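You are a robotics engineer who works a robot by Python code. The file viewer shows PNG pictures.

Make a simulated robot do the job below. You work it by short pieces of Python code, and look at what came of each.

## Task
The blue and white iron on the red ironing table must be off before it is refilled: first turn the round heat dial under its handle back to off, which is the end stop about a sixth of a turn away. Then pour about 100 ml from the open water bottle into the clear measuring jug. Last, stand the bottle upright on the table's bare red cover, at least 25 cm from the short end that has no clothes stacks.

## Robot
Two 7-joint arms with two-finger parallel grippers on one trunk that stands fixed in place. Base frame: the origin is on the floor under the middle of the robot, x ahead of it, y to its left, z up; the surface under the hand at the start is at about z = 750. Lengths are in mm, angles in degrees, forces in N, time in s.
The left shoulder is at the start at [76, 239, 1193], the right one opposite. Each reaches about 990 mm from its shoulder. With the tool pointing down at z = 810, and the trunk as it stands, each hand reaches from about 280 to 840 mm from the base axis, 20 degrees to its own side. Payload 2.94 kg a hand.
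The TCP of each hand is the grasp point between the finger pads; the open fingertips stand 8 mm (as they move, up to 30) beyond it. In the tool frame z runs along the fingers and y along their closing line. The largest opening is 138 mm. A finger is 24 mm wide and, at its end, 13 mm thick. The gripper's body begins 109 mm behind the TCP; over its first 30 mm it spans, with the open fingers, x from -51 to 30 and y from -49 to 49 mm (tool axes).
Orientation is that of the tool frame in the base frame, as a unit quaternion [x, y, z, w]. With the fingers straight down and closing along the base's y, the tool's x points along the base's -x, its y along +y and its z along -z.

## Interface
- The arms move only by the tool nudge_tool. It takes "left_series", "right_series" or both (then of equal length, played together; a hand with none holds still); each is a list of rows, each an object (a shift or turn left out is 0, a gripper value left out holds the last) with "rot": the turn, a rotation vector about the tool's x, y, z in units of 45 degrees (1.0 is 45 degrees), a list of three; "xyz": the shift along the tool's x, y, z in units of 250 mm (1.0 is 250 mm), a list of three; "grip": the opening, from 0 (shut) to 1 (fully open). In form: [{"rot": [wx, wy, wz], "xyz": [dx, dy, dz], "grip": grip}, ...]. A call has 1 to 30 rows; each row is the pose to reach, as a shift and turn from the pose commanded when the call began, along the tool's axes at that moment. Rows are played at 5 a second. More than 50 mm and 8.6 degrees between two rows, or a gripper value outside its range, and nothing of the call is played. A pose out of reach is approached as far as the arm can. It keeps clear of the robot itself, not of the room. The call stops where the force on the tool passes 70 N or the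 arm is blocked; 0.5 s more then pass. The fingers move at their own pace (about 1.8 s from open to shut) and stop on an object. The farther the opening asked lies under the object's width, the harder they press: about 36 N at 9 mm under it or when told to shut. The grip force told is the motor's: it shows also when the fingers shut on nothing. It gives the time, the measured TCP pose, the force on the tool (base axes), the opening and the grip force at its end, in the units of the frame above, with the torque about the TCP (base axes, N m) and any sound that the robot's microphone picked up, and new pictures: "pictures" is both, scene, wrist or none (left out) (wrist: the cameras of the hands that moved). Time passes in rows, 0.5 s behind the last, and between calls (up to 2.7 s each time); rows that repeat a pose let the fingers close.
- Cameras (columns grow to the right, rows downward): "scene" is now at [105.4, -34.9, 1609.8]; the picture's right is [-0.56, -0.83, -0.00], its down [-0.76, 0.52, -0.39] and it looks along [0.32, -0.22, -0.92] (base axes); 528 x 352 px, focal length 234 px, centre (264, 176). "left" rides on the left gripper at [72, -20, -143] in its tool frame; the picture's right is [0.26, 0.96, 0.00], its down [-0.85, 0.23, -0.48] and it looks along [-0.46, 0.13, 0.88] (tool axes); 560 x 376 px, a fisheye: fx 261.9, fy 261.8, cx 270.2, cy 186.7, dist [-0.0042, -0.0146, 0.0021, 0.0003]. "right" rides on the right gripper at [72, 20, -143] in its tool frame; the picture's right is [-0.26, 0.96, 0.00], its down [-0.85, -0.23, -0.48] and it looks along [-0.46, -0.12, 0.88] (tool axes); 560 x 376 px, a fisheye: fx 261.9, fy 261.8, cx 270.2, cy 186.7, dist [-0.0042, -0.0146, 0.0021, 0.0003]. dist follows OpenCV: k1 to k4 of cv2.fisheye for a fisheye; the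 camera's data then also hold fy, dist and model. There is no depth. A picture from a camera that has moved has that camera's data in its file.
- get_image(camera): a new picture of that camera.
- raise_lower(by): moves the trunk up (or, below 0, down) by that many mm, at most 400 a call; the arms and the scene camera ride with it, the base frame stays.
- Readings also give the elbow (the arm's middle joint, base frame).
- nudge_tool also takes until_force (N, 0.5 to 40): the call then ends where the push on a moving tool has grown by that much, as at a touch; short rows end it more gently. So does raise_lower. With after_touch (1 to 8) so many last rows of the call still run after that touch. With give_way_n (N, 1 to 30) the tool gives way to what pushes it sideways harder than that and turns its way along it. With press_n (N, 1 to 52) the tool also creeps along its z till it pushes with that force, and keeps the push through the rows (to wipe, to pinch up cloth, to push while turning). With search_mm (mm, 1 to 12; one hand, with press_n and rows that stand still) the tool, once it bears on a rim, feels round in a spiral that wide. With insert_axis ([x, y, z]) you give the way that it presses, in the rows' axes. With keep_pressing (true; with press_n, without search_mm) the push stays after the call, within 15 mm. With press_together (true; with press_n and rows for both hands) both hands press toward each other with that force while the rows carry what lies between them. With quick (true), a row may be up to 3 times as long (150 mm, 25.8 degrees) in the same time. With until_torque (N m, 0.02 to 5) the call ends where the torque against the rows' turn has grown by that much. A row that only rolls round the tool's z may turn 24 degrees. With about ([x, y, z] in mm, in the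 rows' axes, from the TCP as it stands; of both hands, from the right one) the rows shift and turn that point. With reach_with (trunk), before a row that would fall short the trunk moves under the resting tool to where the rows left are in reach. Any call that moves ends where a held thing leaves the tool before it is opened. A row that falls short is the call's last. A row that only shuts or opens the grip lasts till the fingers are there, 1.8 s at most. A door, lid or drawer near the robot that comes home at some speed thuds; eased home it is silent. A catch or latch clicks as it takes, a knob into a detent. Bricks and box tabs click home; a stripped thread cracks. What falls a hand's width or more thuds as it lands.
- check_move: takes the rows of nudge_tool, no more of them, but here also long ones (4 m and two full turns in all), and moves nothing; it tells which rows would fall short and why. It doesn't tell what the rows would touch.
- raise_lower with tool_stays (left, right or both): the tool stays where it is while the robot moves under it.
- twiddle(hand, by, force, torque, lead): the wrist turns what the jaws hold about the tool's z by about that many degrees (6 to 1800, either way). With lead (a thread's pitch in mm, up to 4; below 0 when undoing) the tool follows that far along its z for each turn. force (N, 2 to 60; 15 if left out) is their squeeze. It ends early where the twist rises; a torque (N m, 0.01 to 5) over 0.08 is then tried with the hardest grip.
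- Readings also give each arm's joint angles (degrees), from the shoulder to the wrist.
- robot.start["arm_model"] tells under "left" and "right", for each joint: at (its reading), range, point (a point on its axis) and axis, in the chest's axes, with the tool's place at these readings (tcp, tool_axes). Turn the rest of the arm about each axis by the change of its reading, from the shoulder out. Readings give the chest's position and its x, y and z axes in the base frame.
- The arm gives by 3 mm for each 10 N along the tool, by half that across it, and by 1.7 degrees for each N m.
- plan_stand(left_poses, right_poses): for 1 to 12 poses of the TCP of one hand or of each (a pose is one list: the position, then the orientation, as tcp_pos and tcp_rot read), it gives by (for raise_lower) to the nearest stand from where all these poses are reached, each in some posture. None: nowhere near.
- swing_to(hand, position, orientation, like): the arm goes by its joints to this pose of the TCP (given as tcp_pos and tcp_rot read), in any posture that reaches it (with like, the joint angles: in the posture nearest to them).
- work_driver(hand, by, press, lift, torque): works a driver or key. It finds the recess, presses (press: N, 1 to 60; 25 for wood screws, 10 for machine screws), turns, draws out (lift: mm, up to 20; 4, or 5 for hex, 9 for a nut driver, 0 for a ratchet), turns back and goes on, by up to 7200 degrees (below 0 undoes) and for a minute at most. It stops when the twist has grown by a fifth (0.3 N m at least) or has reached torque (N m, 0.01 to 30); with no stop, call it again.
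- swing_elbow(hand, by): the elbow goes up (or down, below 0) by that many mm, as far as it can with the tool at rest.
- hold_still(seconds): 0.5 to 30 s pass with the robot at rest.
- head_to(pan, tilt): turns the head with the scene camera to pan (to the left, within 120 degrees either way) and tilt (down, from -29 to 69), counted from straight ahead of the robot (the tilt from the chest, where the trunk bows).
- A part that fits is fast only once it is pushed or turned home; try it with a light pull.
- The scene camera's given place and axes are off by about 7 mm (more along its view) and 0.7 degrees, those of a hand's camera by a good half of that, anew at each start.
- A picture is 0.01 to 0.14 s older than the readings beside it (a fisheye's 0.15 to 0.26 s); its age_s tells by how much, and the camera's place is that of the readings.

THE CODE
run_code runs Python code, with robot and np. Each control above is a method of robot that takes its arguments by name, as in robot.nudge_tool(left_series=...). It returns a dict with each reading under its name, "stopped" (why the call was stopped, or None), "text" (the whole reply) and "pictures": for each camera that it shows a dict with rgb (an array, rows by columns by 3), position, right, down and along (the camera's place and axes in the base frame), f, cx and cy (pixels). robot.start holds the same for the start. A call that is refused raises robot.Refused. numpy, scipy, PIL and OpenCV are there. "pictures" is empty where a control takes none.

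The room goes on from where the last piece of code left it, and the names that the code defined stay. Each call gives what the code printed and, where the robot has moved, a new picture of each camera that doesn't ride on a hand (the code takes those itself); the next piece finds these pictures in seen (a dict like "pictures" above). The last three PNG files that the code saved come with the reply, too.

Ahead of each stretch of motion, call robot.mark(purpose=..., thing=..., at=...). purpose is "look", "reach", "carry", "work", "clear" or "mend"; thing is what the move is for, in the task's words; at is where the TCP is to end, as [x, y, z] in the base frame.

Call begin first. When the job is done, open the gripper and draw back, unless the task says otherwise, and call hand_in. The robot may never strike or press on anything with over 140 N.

Request:
begin()

```text
The code runs in /workdir/runs/start0.
clock: 0.0
left_tcp_pos: [673.3, -25.5, 1235.6]
left_tcp_rot: [0.001, 1.0, 0.0, 0.0]
left_ft_force: [0.0, 0.3, -0.3]
left_ft_torque: [0.03, -0.02, 0.01]
left_width: 137.9
left_grip_force: 0.1
left_joint angles: [118.3, 20.0, -58.9, 44.8, 97.2, -115.2, 54.9]
left_elbow: [417.9, 174.2, 1342.8]
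right_tcp_pos: [409.0, -461.2, 1201.2]
right_tcp_rot: [-0.001, 1.0, 0.0, 0.0]
right_ft_force: [0.2, -0.5, -0.4]
right_ft_torque: [0.0, 0.02, 0.0]
right_width: 137.8
right_grip_force: 0.1
right_joint angles: [62.2, 105.2, -17.4, 115.3, 124.0, -115.2, 42.0]
right_elbow: [120.0, -598.1, 1294.7]
trunk travel left (down, up): [-336.0, 398.0]
chest position: [35.6, -0.0, 1164.9]
chest axes: [[0.9955, 0.0002, -0.0946], [-0.0002, 1.0, 0.0004], [0.0946, -0.0004, 0.9955]]
head pan, tilt: [-34.0, 67.0]
at 0 s; pictures: scene
```

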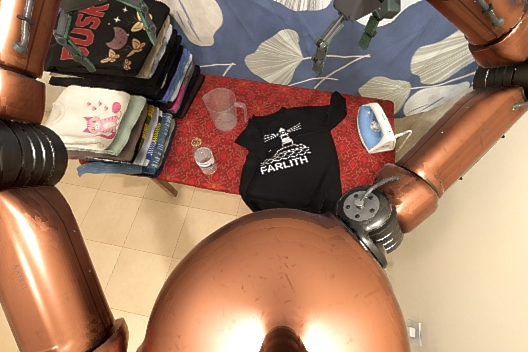

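```python
from PIL import Image
import json
print(robot.start.keys())
print(robot.start['arm_model'])
def save(p,name,s=2):
    im=Image.fromarray(np.asarray(p['rgb']).astype(np.uint8))
    im=im.resize((im.width*s,im.height*s),Image.LANCZOS); im.save(name)
P={}
for c in ['scene','left','right']:
    r=robot.get_image(camera=c)
    p=r['pictures'][c]; P[c]=p
    print({k:v for k,v in p.items() if k!='rgb'})
    save(p,c+'0.png',3 if c=='scene' else 2)
print(r['text'])
```

```text
dict_keys(['stopped', 'text', 'clock', 'left_tcp_pos', 'left_tcp_rot', 'left_ft_force', 'left_ft_torque', 'left_width', 'left_grip_force', 'left_joint angles', 'left_elbow', 'right_tcp_pos', 'right_tcp_rot', 'right_ft_force', 'right_ft_torque', 'right_width', 'right_grip_force', 'right_joint angles', 'right_elbow', 'trunk travel left (down, up)', 'chest position', 'chest axes', 'head pan, tilt', 'pictures', 'arm_model'])
{'left': {'at': [118.29, 20.01, -58.94, 44.75, 97.19, -115.17, 54.88], 'range': [[-66.0, 170.0], [-23.0, 147.0], [-147.0, 147.0], [2.0, 144.0], [-164.0, 164.0], [-115.0, 115.0], [-172.0, 172.0]], 'point': [[19.6, 175.4, 0.0], [38.8, 239.8, 30.8], [137.6, 229.4, 83.3], [361.5, 174.8, 212.1], [438.7, 112.4, 270.3], [604.4, -23.8, 386.5], [609.6, -23.8, 331.7]], 'axis': [[0.0001, -0.9555, -0.2951], [-0.4743, -0.2599, 0.8411], [-0.8793, 0.0927, -0.4672], [0.4287, -0.2733, -0.8611], [-0.4784, 0.7399, -0.4729], [-0.8141, -0.5756, -0.0772], [-0.0947, 0.0004, 0.9955]], 'slides': [False, False, False, False, False, False, False], 'tcp': [628.7, -23.9, 130.6], 'tool_axes': [[-0.9955, -0.0003, -0.0947], [-0.0003, 1.0, -0.0004], [0.0947, -0.0004, -0.9955]]}, 'right': {'at': [62.24, 105.21, -17.44, 115.26, 123.96, -115.16, 42.03], 'range': [[-66.0, 170.0], [-23.0, 147.0], [-147.0, 147.0], [2.0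, 144.0], [-164.0, 164.0], [-115.0, 115.0], [-172.0, 172.0]], 'point': [[19.6, -174.5, 0.2], [38.9, -245.0, 11.4], [42.3, -352.7, 42.9], [72.8, -597.3, 137.6], [152.7, -554.7, 208.5], [344.1, -460.7, 327.0], [349.3, -460.7, 272.3]], 'axis': [[-0.0001, -0.9552, 0.2959], [-0.4655, -0.2618, -0.8454], [0.0304, -0.9594, 0.2804], [-0.7043, 0.1785, 0.6871], [0.6285, 0.6069, 0.4866], [0.6673, -0.7421, 0.0637], [0.0945, -0.0004, -0.9955]], 'slides': [False, False, False, False, False, False, False], 'tcp': [368.4, -460.8, 71.2], 'tool_axes': [[-0.9955, -0.001, -0.0945], [-0.001, 1.0, -0.0005], [0.0945, -0.0004, -0.9955]]}}
{'position': array([ 105.4,  -34.9, 1609.8]), 'right': array([-5.592e-01, -8.290e-01, -1.000e-04]), 'down': array([-0.7635,  0.515 , -0.3896]), 'along': array([ 0.323 , -0.2177, -0.921 ]), 'f': 233.6, 'cx': 264.0, 'cy': 176.0, 'age_s': 0.091}
{'position': array([ 600.3,  -45.7, 1378.4]), 'right': array([-2.637e-01,  9.646e-01,  7.000e-04]), 'down': array([0.8482, 0.2316, 0.4764]), 'along': array([ 0.4593,  0.1263, -0.8793]), 'f': 261.9, 'cx': 270.2, 'cy': 186.7, 'fy': 261.8, 'dist': array([-0.0042, -0.0146,  0.0021,  0.0003]), 'model': 'fisheye', 'age_s': 0.204}
{'position': array([ 336.5, -443.4, 1344.4]), 'right': array([ 2.598e-01,  9.657e-01, -3.000e-04]), 'down': array([ 0.8503, -0.2286,  0.4741]), 'along': array([ 0.4577, -0.1234, -0.8805]), 'f': 261.9, 'cx': 270.2, 'cy': 186.7, 'fy': 261.8, 'dist': array([-0.0042, -0.0146,  0.0021,  0.0003]), 'model': 'fisheye', 'age_s': 0.176}
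taken
at 0 s; pictures: scene0.png, left0.png, right0.png
```

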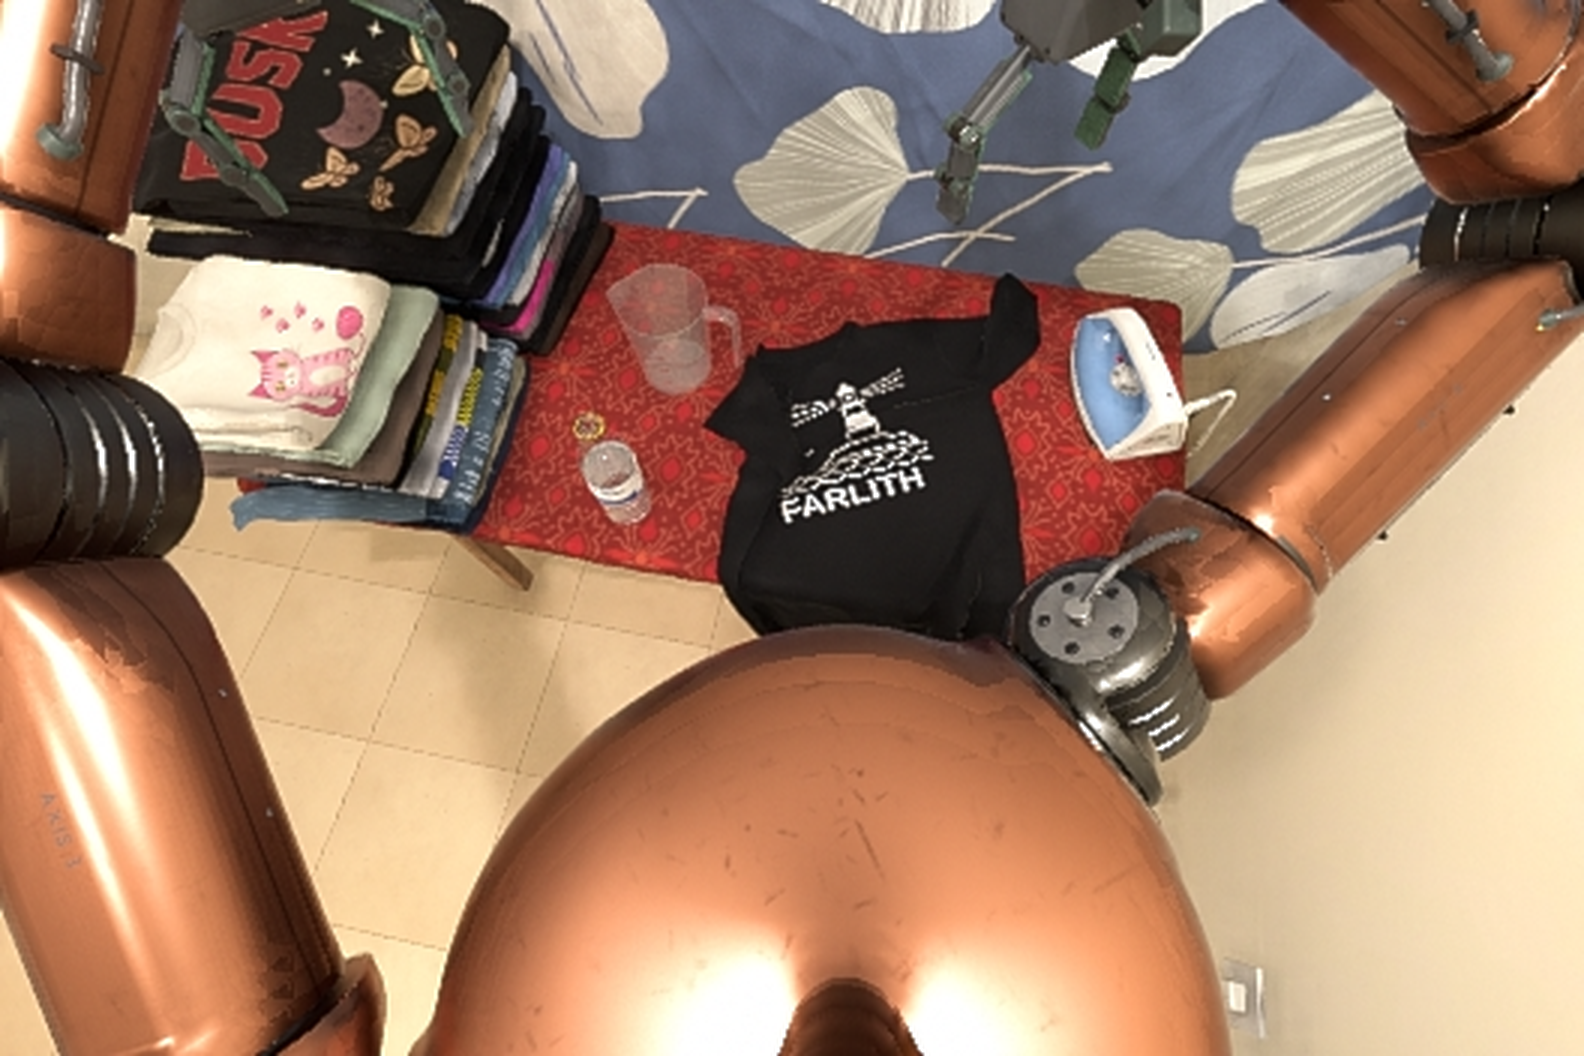

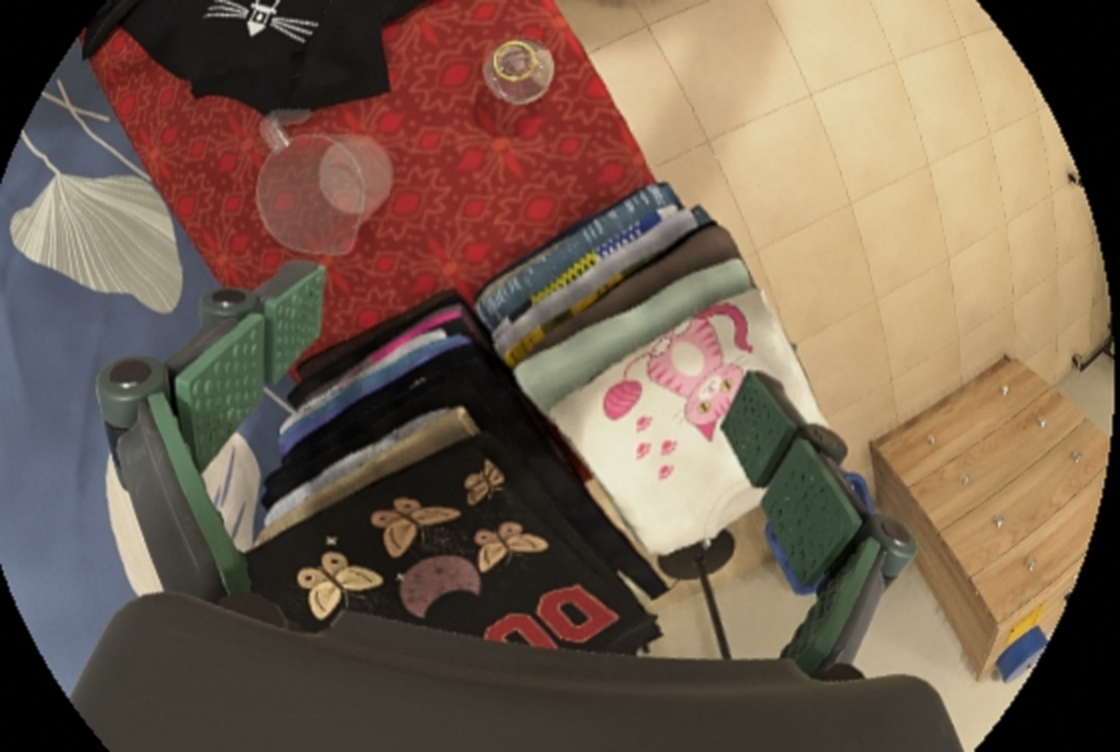

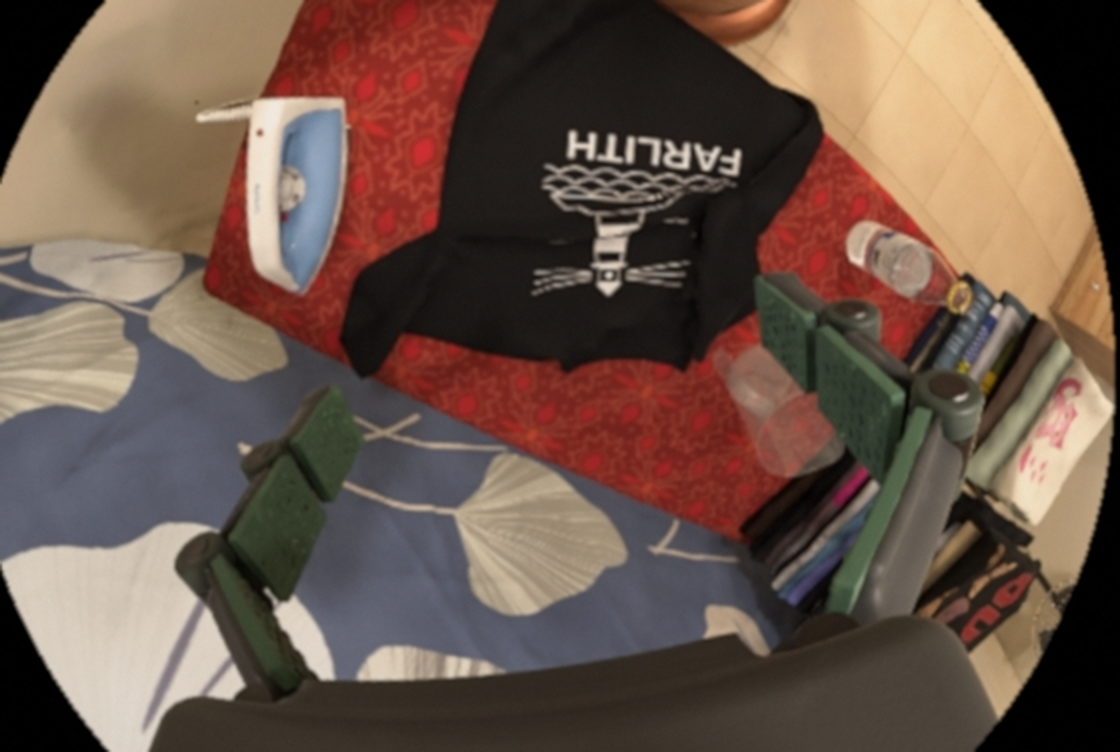

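```python
import cv2
from scipy.spatial.transform import Rotation as R, Slerp
def ray(p,u,v):
    if p.get('model')=='fisheye':
        K=np.array([[p['f'],0,p['cx']],[0,p['fy'],p['cy']],[0,0,1.]])
        x=(u-p['cx'])/p['f']; y=(v-p['cy'])/p['fy']
        td=np.hypot(x,y); th=td
        k=p['dist']
        for i in range(30):
            th=td/(1+k[0]*th**2+k[1]*th**4+k[2]*th**6+k[3]*th**8)
        s=np.sin(th)/max(td,1e-9)
        d=np.array([x*s,y*s,np.cos(th)])
    else:
        d=np.array([(u-p['cx'])/p['f'],(v-p['cy'])/p['f'],1.]); d/=np.linalg.norm(d)
    return np.array(p['position'],float), d[0]*np.array(p['right'])+d[1]*np.array(p['down'])+d[2]*np.array(p['along'])
def proj(p,X):
    X=np.asarray(X,float); d=X-np.array(p['position'])
    x=d@np.array(p['right']); y=d@np.array(p['down']); z=d@np.array(p['along'])
    if p.get('model')=='fisheye':
        r=np.hypot(x,y); th=np.arctan2(r,z); k=p['dist']
        td=th*(1+k[0]*th**2+k[1]*th**4+k[2]*th**6+k[3]*th**8)
        s=td/np.maximum(r,1e-9)
        return np.stack([p['cx']+p['f']*x*s,p['cy']+p['fy']*y*s],-1)
    return np.stack([p['cx']+p['f']*x/z,p['cy']+p['f']*y/z],-1)
def onz(p,u,v,z):
    o,d=ray(p,u,v); return o+d*(z-o[2])/d[2]
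def tri(obs):
    A=np.zeros((3,3));b=np.zeros(3)
    rs=[ray(*o) for o in obs]
    for o,d in rs:
        M=np.eye(3)-np.outer(d,d);A+=M;b+=M@o
    X=np.linalg.solve(A,b)
    return X,[round(float(np.linalg.norm(np.cross(X-o,d))),1) for o,d in rs]
from PIL import ImageDraw
def crop(p,box,name,s=8,grid=10,pts=None):
    im=Image.fromarray(np.asarray(p['rgb']).astype(np.uint8)).crop(box)
    im=im.resize((im.width*s,im.height*s),Image.BICUBIC)
    d=ImageDraw.Draw(im)
    if grid:
        for u in range((box[0]//grid+1)*grid,box[2],grid):
            x=(u-box[0]+.5)*s; d.line([x,0,x,8],fill=(255,255,0)); d.text((x+2,8),str(u),fill=(255,255,0))
        for v in range((box[1]//grid+1)*grid,box[3],grid):
            y=(v-box[1]+.5)*s; d.line([0,y,8,y],fill=(255,255,0)); d.text((10,y-4),str(v),fill=(255,255,0))
    if pts is not None:
        for q in pts:
            x=(q[0]-box[0]+.5)*s;y=(q[1]-box[1]+.5)*s
            d.ellipse([x-1.5,y-1.5,x+1.5,y+1.5],fill=(0,255,0))
    im.save(name)
def avg(cam,n=6):
    ims=[]
    for i in range(n):
        p=robot.get_image(camera=cam)['pictures'][cam]; ims.append(np.asarray(p['rgb']).astype(float))
    p=dict(p); p['rgb']=np.clip(np.mean(ims,0),0,255).round().astype(np.uint8); return p
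for c in P: P[c]=avg(c,4)
crop(P['scene'],(340,85,425,170),'a.png',11)
crop(P['right'],(90,35,190,160),'b.png',8)
crop(P['scene'],(170,75,260,190),'c.png',9)
```

```text
at 0 s; pictures: a.png, b.png, c.png
```

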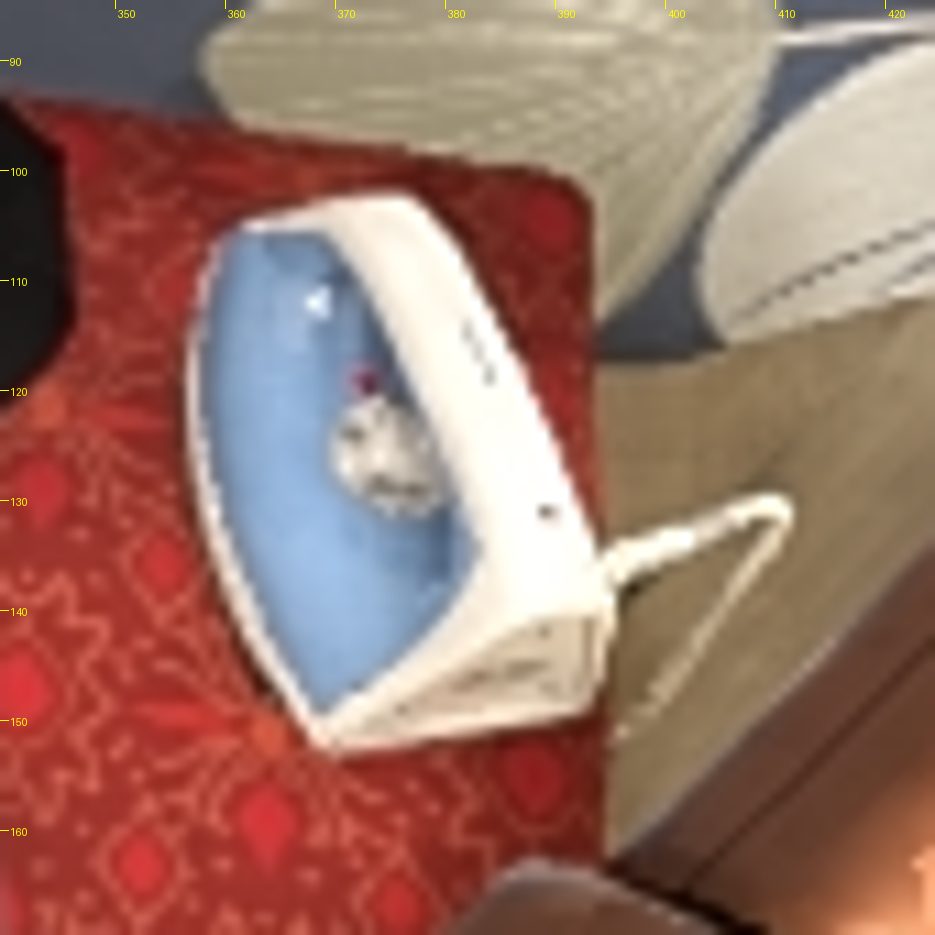

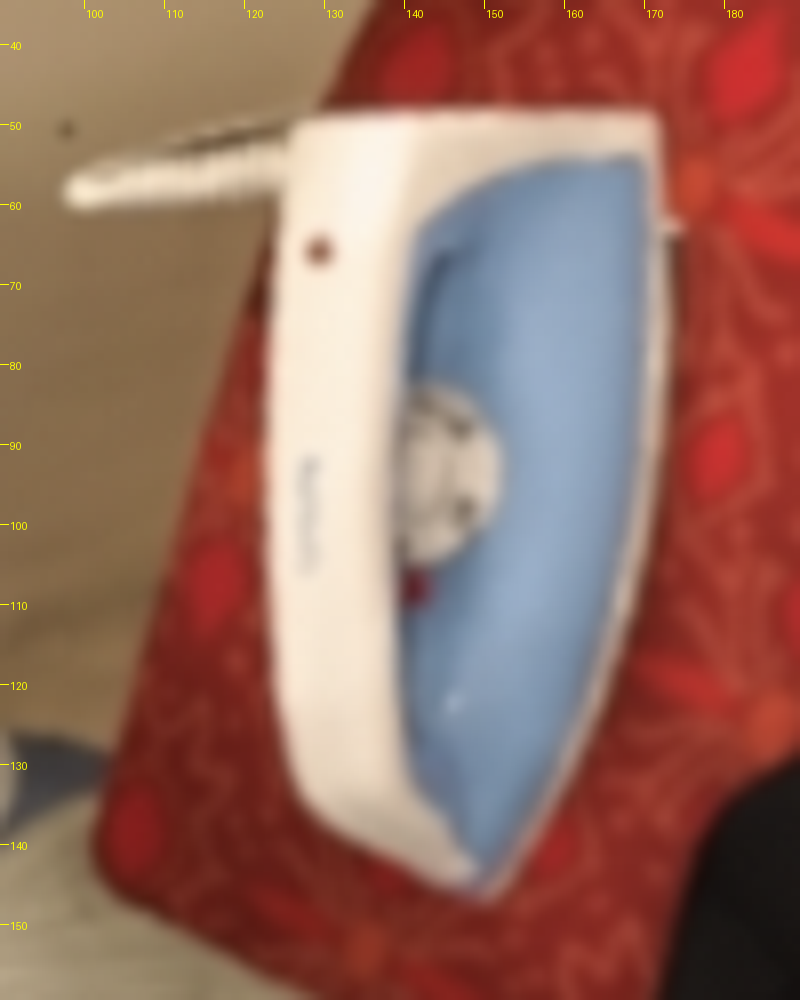

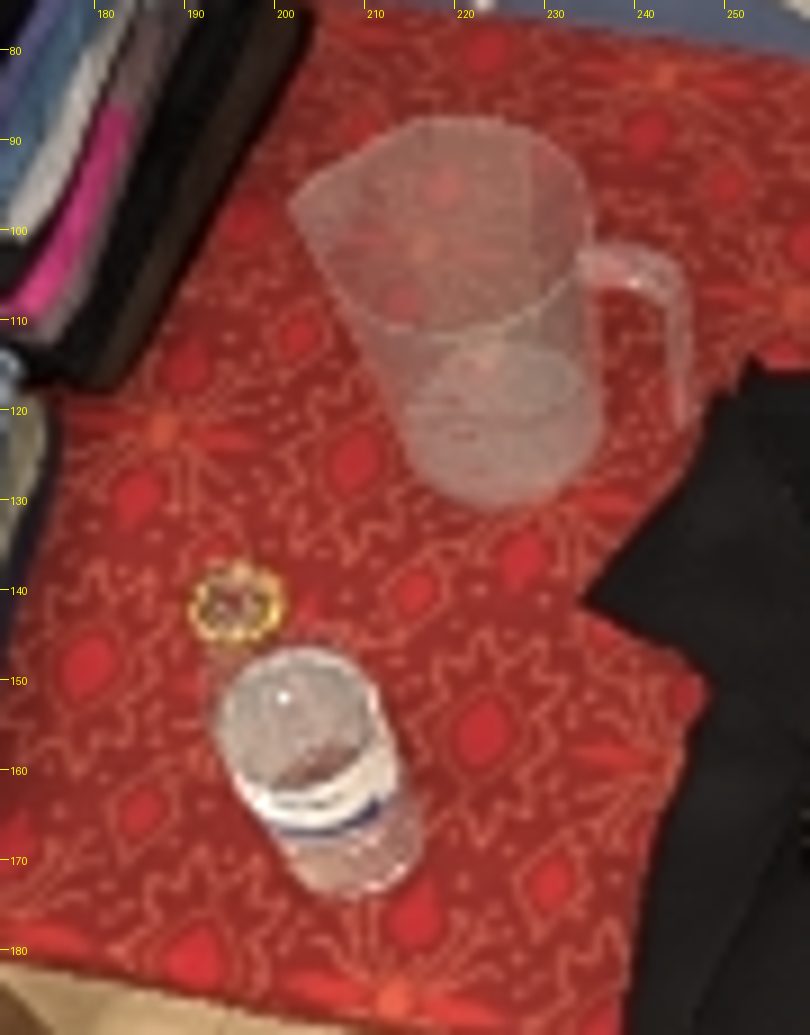

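```python
S,Lc,Rc=P['scene'],P['left'],P['right']
print('lamp',tri([(S,389.2,131),(Rc,129.3,65.8)]))
print('red mark',tri([(S,372.8,119.2),(Rc,141.3,108.2)]))
print('dial',tri([(S,375.3,126),(Rc,141.5,93.8)]))
print('tip',tri([(S,361,105.5),(Rc,150,146)]))
print('heel corner',tri([(S,368.5,152.5),(Rc,171.5,48.5)]))
print('table corner',tri([(S,392,101.5),(Rc,101.5,145)]))
print('table pattern',tri([(S,389.5,104.7),(Rc,106,138)]))
print('table pattern',tri([(S,364,151),(Rc,176.5,57.5)]))
print('cord',tri([(S,410.5,130.5),(Rc,99,58.5)]))
print('bottle mouth',tri([(S,195.7,141.7),(Lc,257.5,30),(Rc,479.5,148)]))
crop(Lc,(115,5,295,140),'a.png',6)
crop(Rc,(350,95,500,245),'b.png',7)
# ortho map
def ortho(p,z,x0=-100,x1=1100,y0=-1000,y1=500,s=1.5):
    xs=np.arange(x1,x0,-s); ys=np.arange(y1,y0,-s)
    X,Y=np.meshgrid(xs,ys,indexing='ij')
    uv=proj(p,np.stack([X,Y,np.full_like(X,z)],-1)).astype(np.float32)
    im=cv2.remap(np.asarray(p['rgb']),uv[...,0],uv[...,1],cv2.INTER_CUBIC)
    im=Image.fromarray(im);d=ImageDraw.Draw(im)
    g=100 if s>0.6 else (50 if s>0.3 else 10)
    for x in range(int(np.ceil(x0/g)*g),int(x1),g):
        d.line([0,(x1-x)/s,10,(x1-x)/s],fill=(0,255,0)); d.text((12,(x1-x)/s-5),str(x),fill=(0,255,0))
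        for y in range(int(np.ceil(y0/g)*g),int(y1),g):
            d.point([(y1-y)/s,(x1-x)/s],fill=(0,255,0)); d.ellipse([(y1-y)/s-1,(x1-x)/s-1,(y1-y)/s+1,(x1-x)/s+1],fill=(0,255,0))
    for y in range(int(np.ceil(y0/g)*g),int(y1),g):
        d.text(((y1-y)/s,2),str(y),fill=(0,255,0))
    return im
ortho(S,750).save('c.png')
```

```text
lamp (array([ 255.9205855 , -706.62010489,  863.44968347]), [0.2, 0.3])
red mark (array([ 348.58892886, -747.44732865,  802.14537793]), [0.6, 0.6])
dial (array([ 318.3961566 , -735.09607587,  799.13699729]), [0.4, 0.5])
tip (array([ 444.19652054, -784.57478065,  768.70321766]), [2.8, 2.8])
heel corner (array([ 246.9643429 , -641.43021473,  775.09767729]), [0.4, 0.4])
table corner (array([ 399.60510836, -976.61944793,  712.24640373]), [1.2, 1.3])
table pattern (array([ 384.86242441, -930.05604026,  735.08287057]), [0.8, 0.8])
table pattern (array([ 267.42653547, -645.2120657 ,  753.5304557 ]), [1.3, 1.3])
cord (array([ 210.767439  , -763.34146143,  875.29233977]), [0.3, 0.3])
bottle mouth (array([560.50059626, -73.71010252, 957.66469196]), [2.6, 3.0, 2.4])
at 0 s; pictures: a.png, b.png, c.png
```

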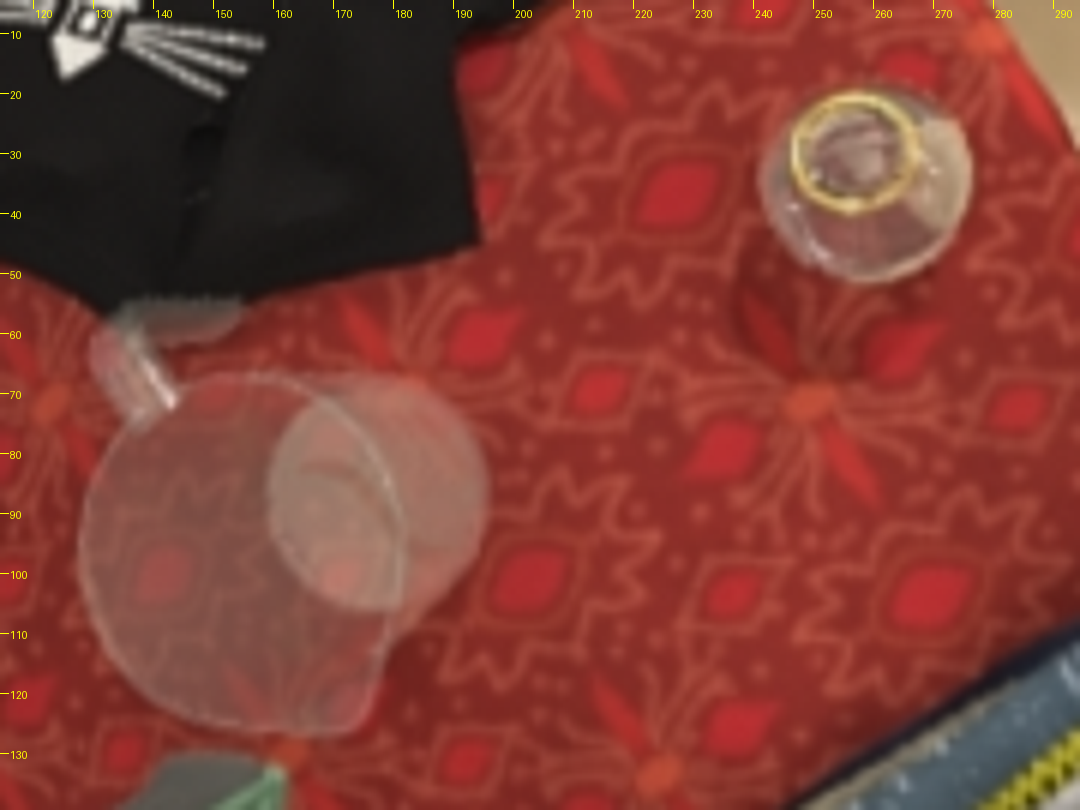

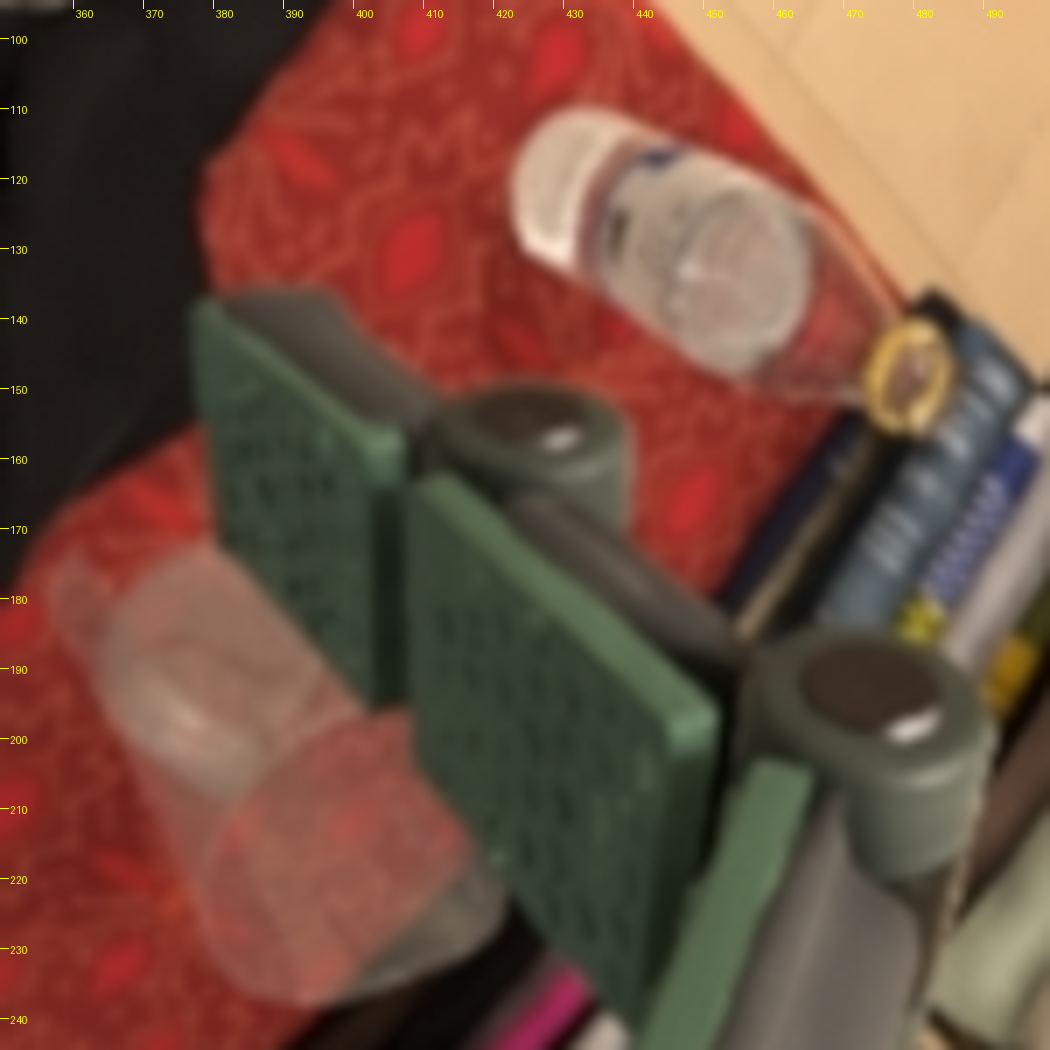

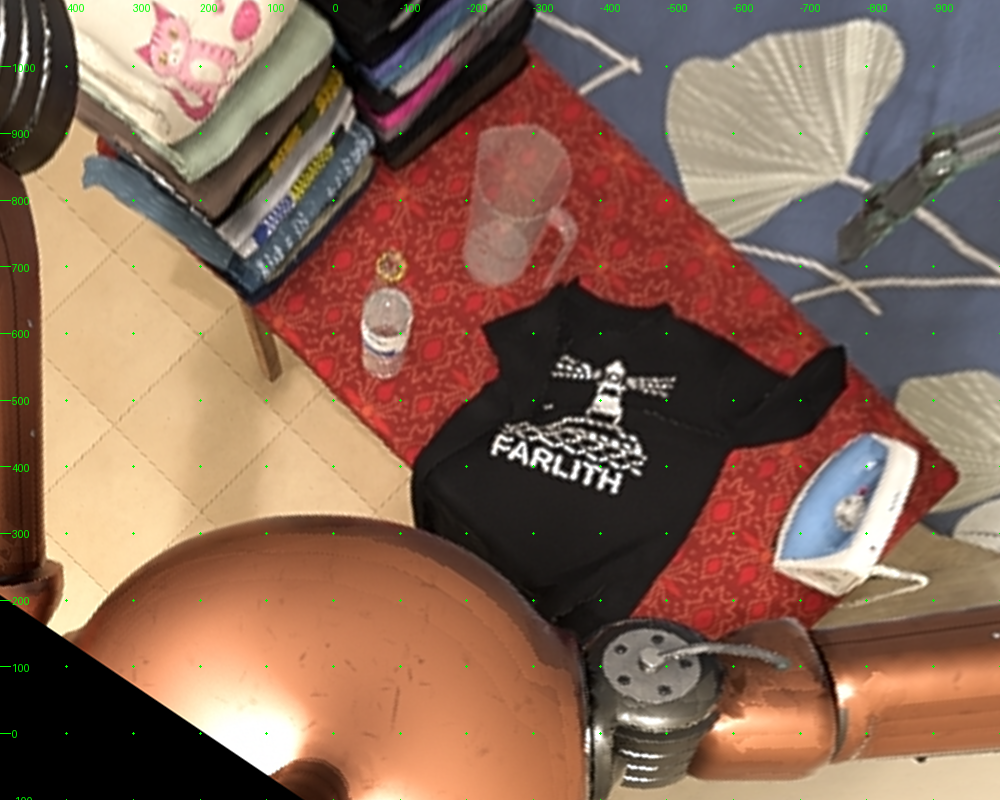

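```python
np.set_printoptions(precision=2,suppress=True,linewidth=160)
AM=robot.start['arm_model']
last=dict(robot.start)
def upd(r):
    for k,v in r.items():
        if k!='pictures': last[k]=v
    return r
def fk(h,q,full=False,st=None):
    st=st or last
    m=AM[h]; Rm=np.eye(3); t=np.zeros(3); pts=[]; axs=[]
    for i in range(7):
        a=np.array(m['axis'][i]); a/=np.linalg.norm(a); p=np.array(m['point'][i])
        pts.append(Rm@p+t); axs.append(Rm@a)
        Ri=R.from_rotvec(a*np.radians(q[i]-m['at'][i])).as_matrix()
        t=Rm@(p-Ri@p)+t; Rm=Rm@Ri
    C=np.array(st['chest axes']).T; c=np.array(st['chest position'])
    pos=C@(Rm@np.array(m['tcp'])+t)+c; Ro=C@Rm@np.array(m['tool_axes']).T
    if full: return pos,Ro,[C@p+c for p in pts],[C@a for a in axs]
    return pos,Ro
def ik(h,pos,Ro,q0,it=60,st=None):
    q=np.array(q0,float); rg=np.array(AM[h]['range'])
    for k in range(it):
        p,Rr,pts,axs=fk(h,q,True,st)
        e=np.r_[(pos-p)/300,R.from_matrix(Ro@Rr.T).as_rotvec()]
        if np.linalg.norm(e)<1e-4: break
        J=np.array([np.r_[np.cross(a,p-c)/300,a] for a,c in zip(axs,pts)]).T
        w=np.ones(7)
        for _ in range(3):
            Jw=J*w
            dq=w*(Jw.T@np.linalg.solve(Jw@Jw.T+1e-3*np.eye(6),e))
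            bad=((q<=rg[:,0]+.01)&(dq<0))|((q>=rg[:,1]-.01)&(dq>0))
            if not bad.any(): break
            w[bad]=0
        dq*=min(1,0.3/max(abs(dq).max(),1e-9))
        q=np.clip(q+np.degrees(dq),rg[:,0],rg[:,1])
    return q,np.linalg.norm(e)
for h in ['left','right']: print(fk(h,last[h+'_joint angles']))
def side(head,pitch,roll=0):
    h,p=np.radians([head,pitch])
    z=np.array([np.cos(h)*np.cos(p),np.sin(h)*np.cos(p),-np.sin(p)])
    x=np.array([np.cos(h)*np.sin(p),np.sin(h)*np.sin(p),np.cos(p)])
    return np.stack([x,np.cross(z,x),z],1)@R.from_euler('z',roll,degrees=True).as_matrix()
def cur(h): return np.array(last[h+'_tcp_pos'],float),R.from_quat(last[h+'_tcp_rot']).as_matrix()
CMD={h:cur(h) for h in ['left','right']}
def rows(h,poses,grips=None,ref=None):
    p0,R0=ref or CMD[h]; out=[]
    for i,(p,Rm) in enumerate(poses):
        d={'xyz':[float(v) for v in R0.T@(np.array(p)-p0)/250],'rot':[float(v) for v in R.from_matrix(R0.T@Rm).as_rotvec(degrees=True)/45]}
        if grips is not None and grips[i] is not None: d['grip']=float(grips[i])
        out.append(d)
    return out
def ease(n):
    t=np.arange(1,n+1)/n; return t*t*(3-2*t)
def line(a,b,n,via=None,e=True):
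    s=ease(n) if e else np.arange(1,n+1)/n
    sl=Slerp([0,1],R.from_matrix([a[1],b[1]]))
    out=[]
    for t in s:
        t=min(t,1.)
        p=a[0]*(1-t)+np.array(b[0])*t if via is None else a[0]*(1-t)**2+2*t*(1-t)*np.array(via)+np.array(b[0])*t*t
        out.append((p,sl(t).as_matrix()))
    return out
def steps(a,ps):
    ps=[a]+ps
    return max(np.linalg.norm(ps[i+1][0]-ps[i][0]) for i in range(len(ps)-1)),max(np.degrees(R.from_matrix(ps[i][1].T@ps[i+1][1]).magnitude()) for i in range(len(ps)-1))
D=np.array([318.,-735,799])
for hd in [217.5,247.5,277.5]:
    Rm=side(hd,25); tgt=(D-Rm[:,2]*130,Rm)
    ps=line(CMD['right'],tgt,18)
    q=last['right_joint angles']
    for p in ps: q,e=ik('right',*p,q)
    print(hd,tgt[0],q,e,fk('right',q,True)[2][3],steps(CMD['right'],ps))
    ps2=ps+[(D-Rm[:,2]*15,Rm)]+[(D-side(a,25)[:,2]*15,side(a,25)) for a in np.linspace(hd,495-hd,6)[1:]]
    print(robot.check_move(right_series=rows('right',ps2))['text'])
```

```text
(array([ 673.46,  -24.17, 1235.61]), array([[-1.,  0., -0.],
       [ 0.,  1.,  0.],
       [ 0.,  0., -1.]]))
(array([ 408.88, -460.6 , 1200.56]), array([[-1., -0., -0.],
       [-0.,  1., -0.],
       [ 0., -0., -1.]]))
217.5 [ 411.47 -663.28  853.94] [  73.75   72.59 -103.52   83.63   84.3  -113.35  -11.87] 5.548213791291958e-07 [ 304.29 -543.3  1170.24] (np.float64(33.34417034711193), np.float64(6.137053816662809))
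every row is in reach
247.5 [ 363.09 -626.15  853.94] [  65.16   84.67  -99.8   121.12   58.87 -114.78   -8.04] 8.87019486152537e-05 [ 231.74 -586.53 1183.58] (np.float64(32.13188322642179), np.float64(7.5412760367776945))
every row is in reach
277.5 [ 302.62 -618.19  853.94] [   8.14   92.9   -59.91  140.25   11.38 -113.37  -26.47] 2.470892049386903e-07 [  90.25 -622.68 1154.97] (np.float64(32.83640407460427), np.float64(9.323258112664092))
right hand would fall short: row 11, 12, 13, 14, 15, 16, 17, 18 (row 11: joint 4, 6 at its end (1 is at the shoulder); short by 12.0 mm and 4.0 degrees; another posture of the arm reaches the last pose; with reach_with the robot looks for a place from which the rows are in reach)
at 0 s; pictures: scene
```

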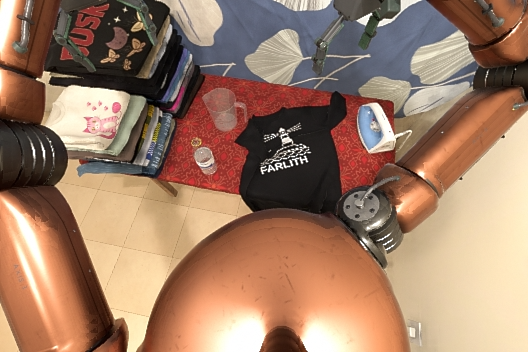

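```python
def show(r,h):
    print('stopped',r['stopped'],'t',r['clock'],'pos',r[h+'_tcp_pos'],'F',r[h+'_ft_force'],'T',r[h+'_ft_torque'],'w',r[h+'_width'],'gf',r[h+'_grip_force'],'q',r[h+'_joint angles'],'elb',r[h+'_elbow'])
    for l in r['text'].split('\n'):
        if 'sound' in l.lower() or 'click' in l.lower(): print(l)
def go(h,poses,grips=None,quiet=False,**kw):
    r=upd(robot.nudge_tool(**{h+'_series':rows(h,poses,grips)},**kw))
    CMD[h]=cur(h) if r['stopped'] else (np.array(poses[-1][0],float),poses[-1][1])
    if not quiet: show(r,h)
    return r
Rm=side(235,25); tgt=(D-Rm[:,2]*120,Rm)
ps=line(CMD['right'],tgt,16)
print(steps(CMD['right'],ps), robot.check_move(right_series=rows('right',ps))['text'])
robot.mark(purpose='reach',thing='heat dial of the iron',at=[float(v) for v in tgt[0]])
r=go('right',ps,list(np.linspace(1,0.52,16)))
print(r['text'])
R1=avg('right',4); save(R1,'a.png',2)
u,v=proj(R1,D).astype(int); crop(R1,(u-50,v-45,u+50,v+45),'b.png',10)
```

```text
(np.float64(37.127032870592885), np.float64(7.748288870806833)) every row is in reach
stopped None t 3.9 pos [379.6, -645.9, 849.1] F [-0.2, 0.2, 0.0] T [0.01, 0.04, 0.0] w 72.1 gf 0.0 q [78.2, 79.2, -113.1, 107.1, 73.8, -108.4, -6.7] elb [273.8, -560.3, 1203.2]
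clock: 3.9
left_tcp_pos: [673.3, -25.5, 1235.8]
left_tcp_rot: [0.001, 1.0, 0.0, 0.0]
left_ft_force: [0.5, 0.7, 0.6]
left_ft_torque: [-0.01, -0.02, 0.0]
left_width: 137.9
left_grip_force: 0.1
left_joint angles: [118.2, 20.0, -59.0, 44.8, 97.2, -115.1, 54.9]
left_elbow: [414.6, 173.6, 1343.8]
right_tcp_pos: [379.6, -645.9, 849.1]
right_tcp_rot: [-0.389, 0.748, -0.247, -0.478]
right_ft_force: [-0.2, 0.2, 0.0]
right_ft_torque: [0.01, 0.04, 0.0]
right_width: 72.1
right_grip_force: 0.0
right_joint angles: [78.2, 79.2, -113.1, 107.1, 73.8, -108.4, -6.7]
right_elbow: [273.8, -560.3, 1203.2]
right joints allow a turn about the tool's z of: [180.0, -160.0]
trunk travel left (down, up): [-336.0, 398.0]
chest position: [33.9, -1.4, 1166.1]
chest axes: [[0.9956, 0.0001, -0.0939], [0.0, 1.0, 0.0004], [0.0939, -0.0004, 0.9956]]
head pan, tilt: [-34.0, 67.0]
at 4 s; pictures: scene, a.png, b.png
```

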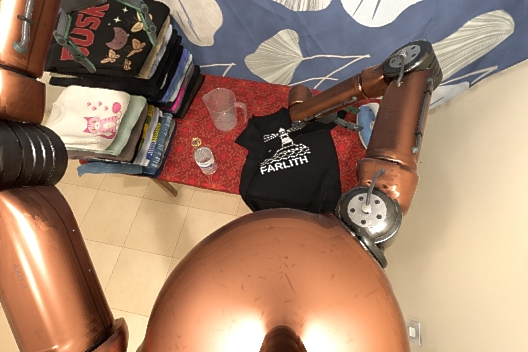

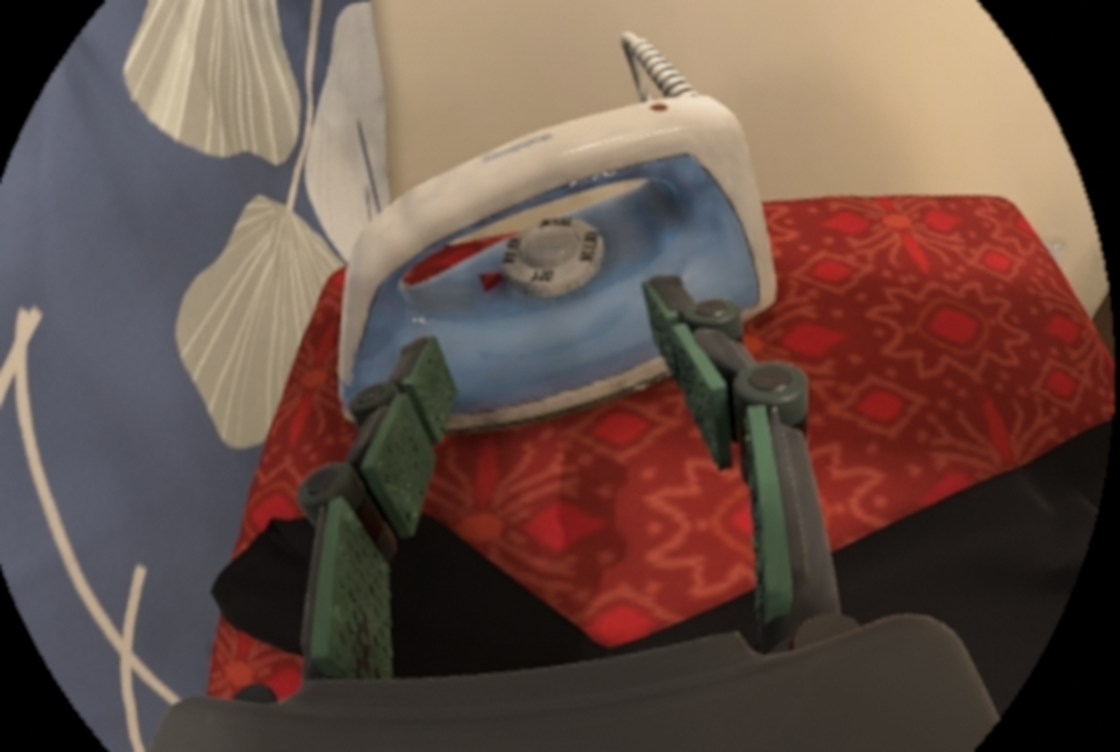

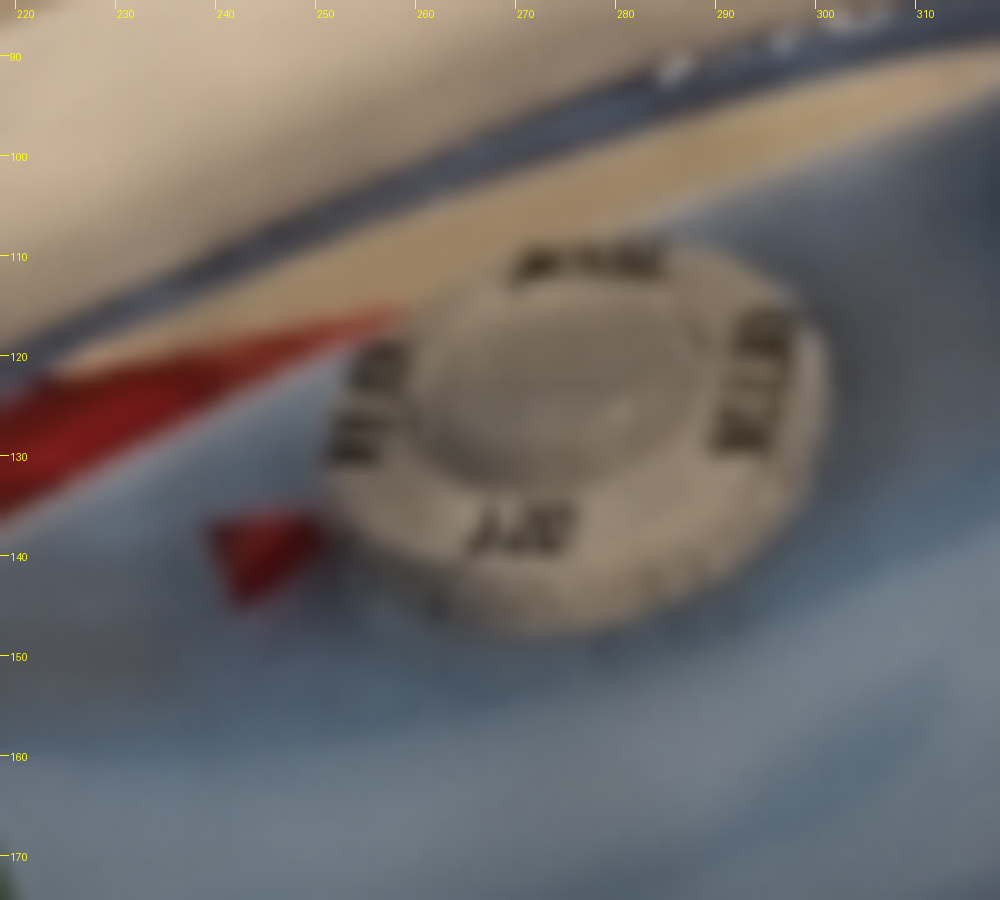

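```python
print('lamp',tri([(S,389.2,131),(Rc,129.3,65.8),(R1,329.2,53.2)]),tri([(Rc,129.3,65.8),(R1,329.2,53.2)]))
print('red mark',tri([(S,372.8,119.2),(Rc,141.3,108.2),(R1,244.8,139.3)]),tri([(Rc,141.3,108.2),(R1,244.8,139.3)]))
print('OFF',tri([(S,371.8,123.8),(Rc,147.3,98.3),(R1,271,137.3)]),tri([(Rc,147.3,98.3),(R1,271,137.3)]))
print('cord',tri([(S,410.5,130.5),(Rc,99,58.5),(R1,315,19)]))
print('pattern',tri([(S,364,151),(Rc,176.5,57.5),(R1,376,172.5)]))
print('pattern',tri([(S,344,122),(Rc,186,125),(R1,241.5,262)]),tri([(Rc,186,125),(R1,241.5,262)]))
crop(R1,(160,30,410,235),'a.png',5)
ims=[ortho(p,803,250,390,-800,-670,0.25) for p in (R1,Rc,S)]
W=Image.new('RGB',(sum(i.width for i in ims),ims[0].height))
for k,i in enumerate(ims): W.paste(i,(k*i.width,0))
W.save('b.png')
crop(R1,(140,125,420,345),'c.png',5)
```

```text
lamp (array([ 255.14, -701.29,  868.44]), [0.7, 3.1, 3.2]) (array([ 255.69, -700.78,  868.64]), [3.2, 3.2])
red mark (array([ 346.63, -742.1 ,  807.46]), [0.6, 3.2, 3.3]) (array([ 346.75, -742.18,  806.94]), [3.2, 3.2])
OFF (array([ 331.26, -717.11,  812.17]), [1.7, 2.8, 3.3]) (array([ 331.84, -716.15,  812.2 ]), [3.0, 3.0])
cord (array([ 209.96, -755.84,  881.03]), [1.2, 4.3, 4.9])
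pattern (array([ 267.34, -639.99,  758.  ]), [3.1, 3.3, 5.1])
pattern (array([ 427.68, -678.33,  745.42]), [2.8, 3.5, 3.7]) (array([ 429.14, -679.33,  741.06]), [3.3, 3.3])
at 4 s; pictures: a.png, b.png, c.png
```

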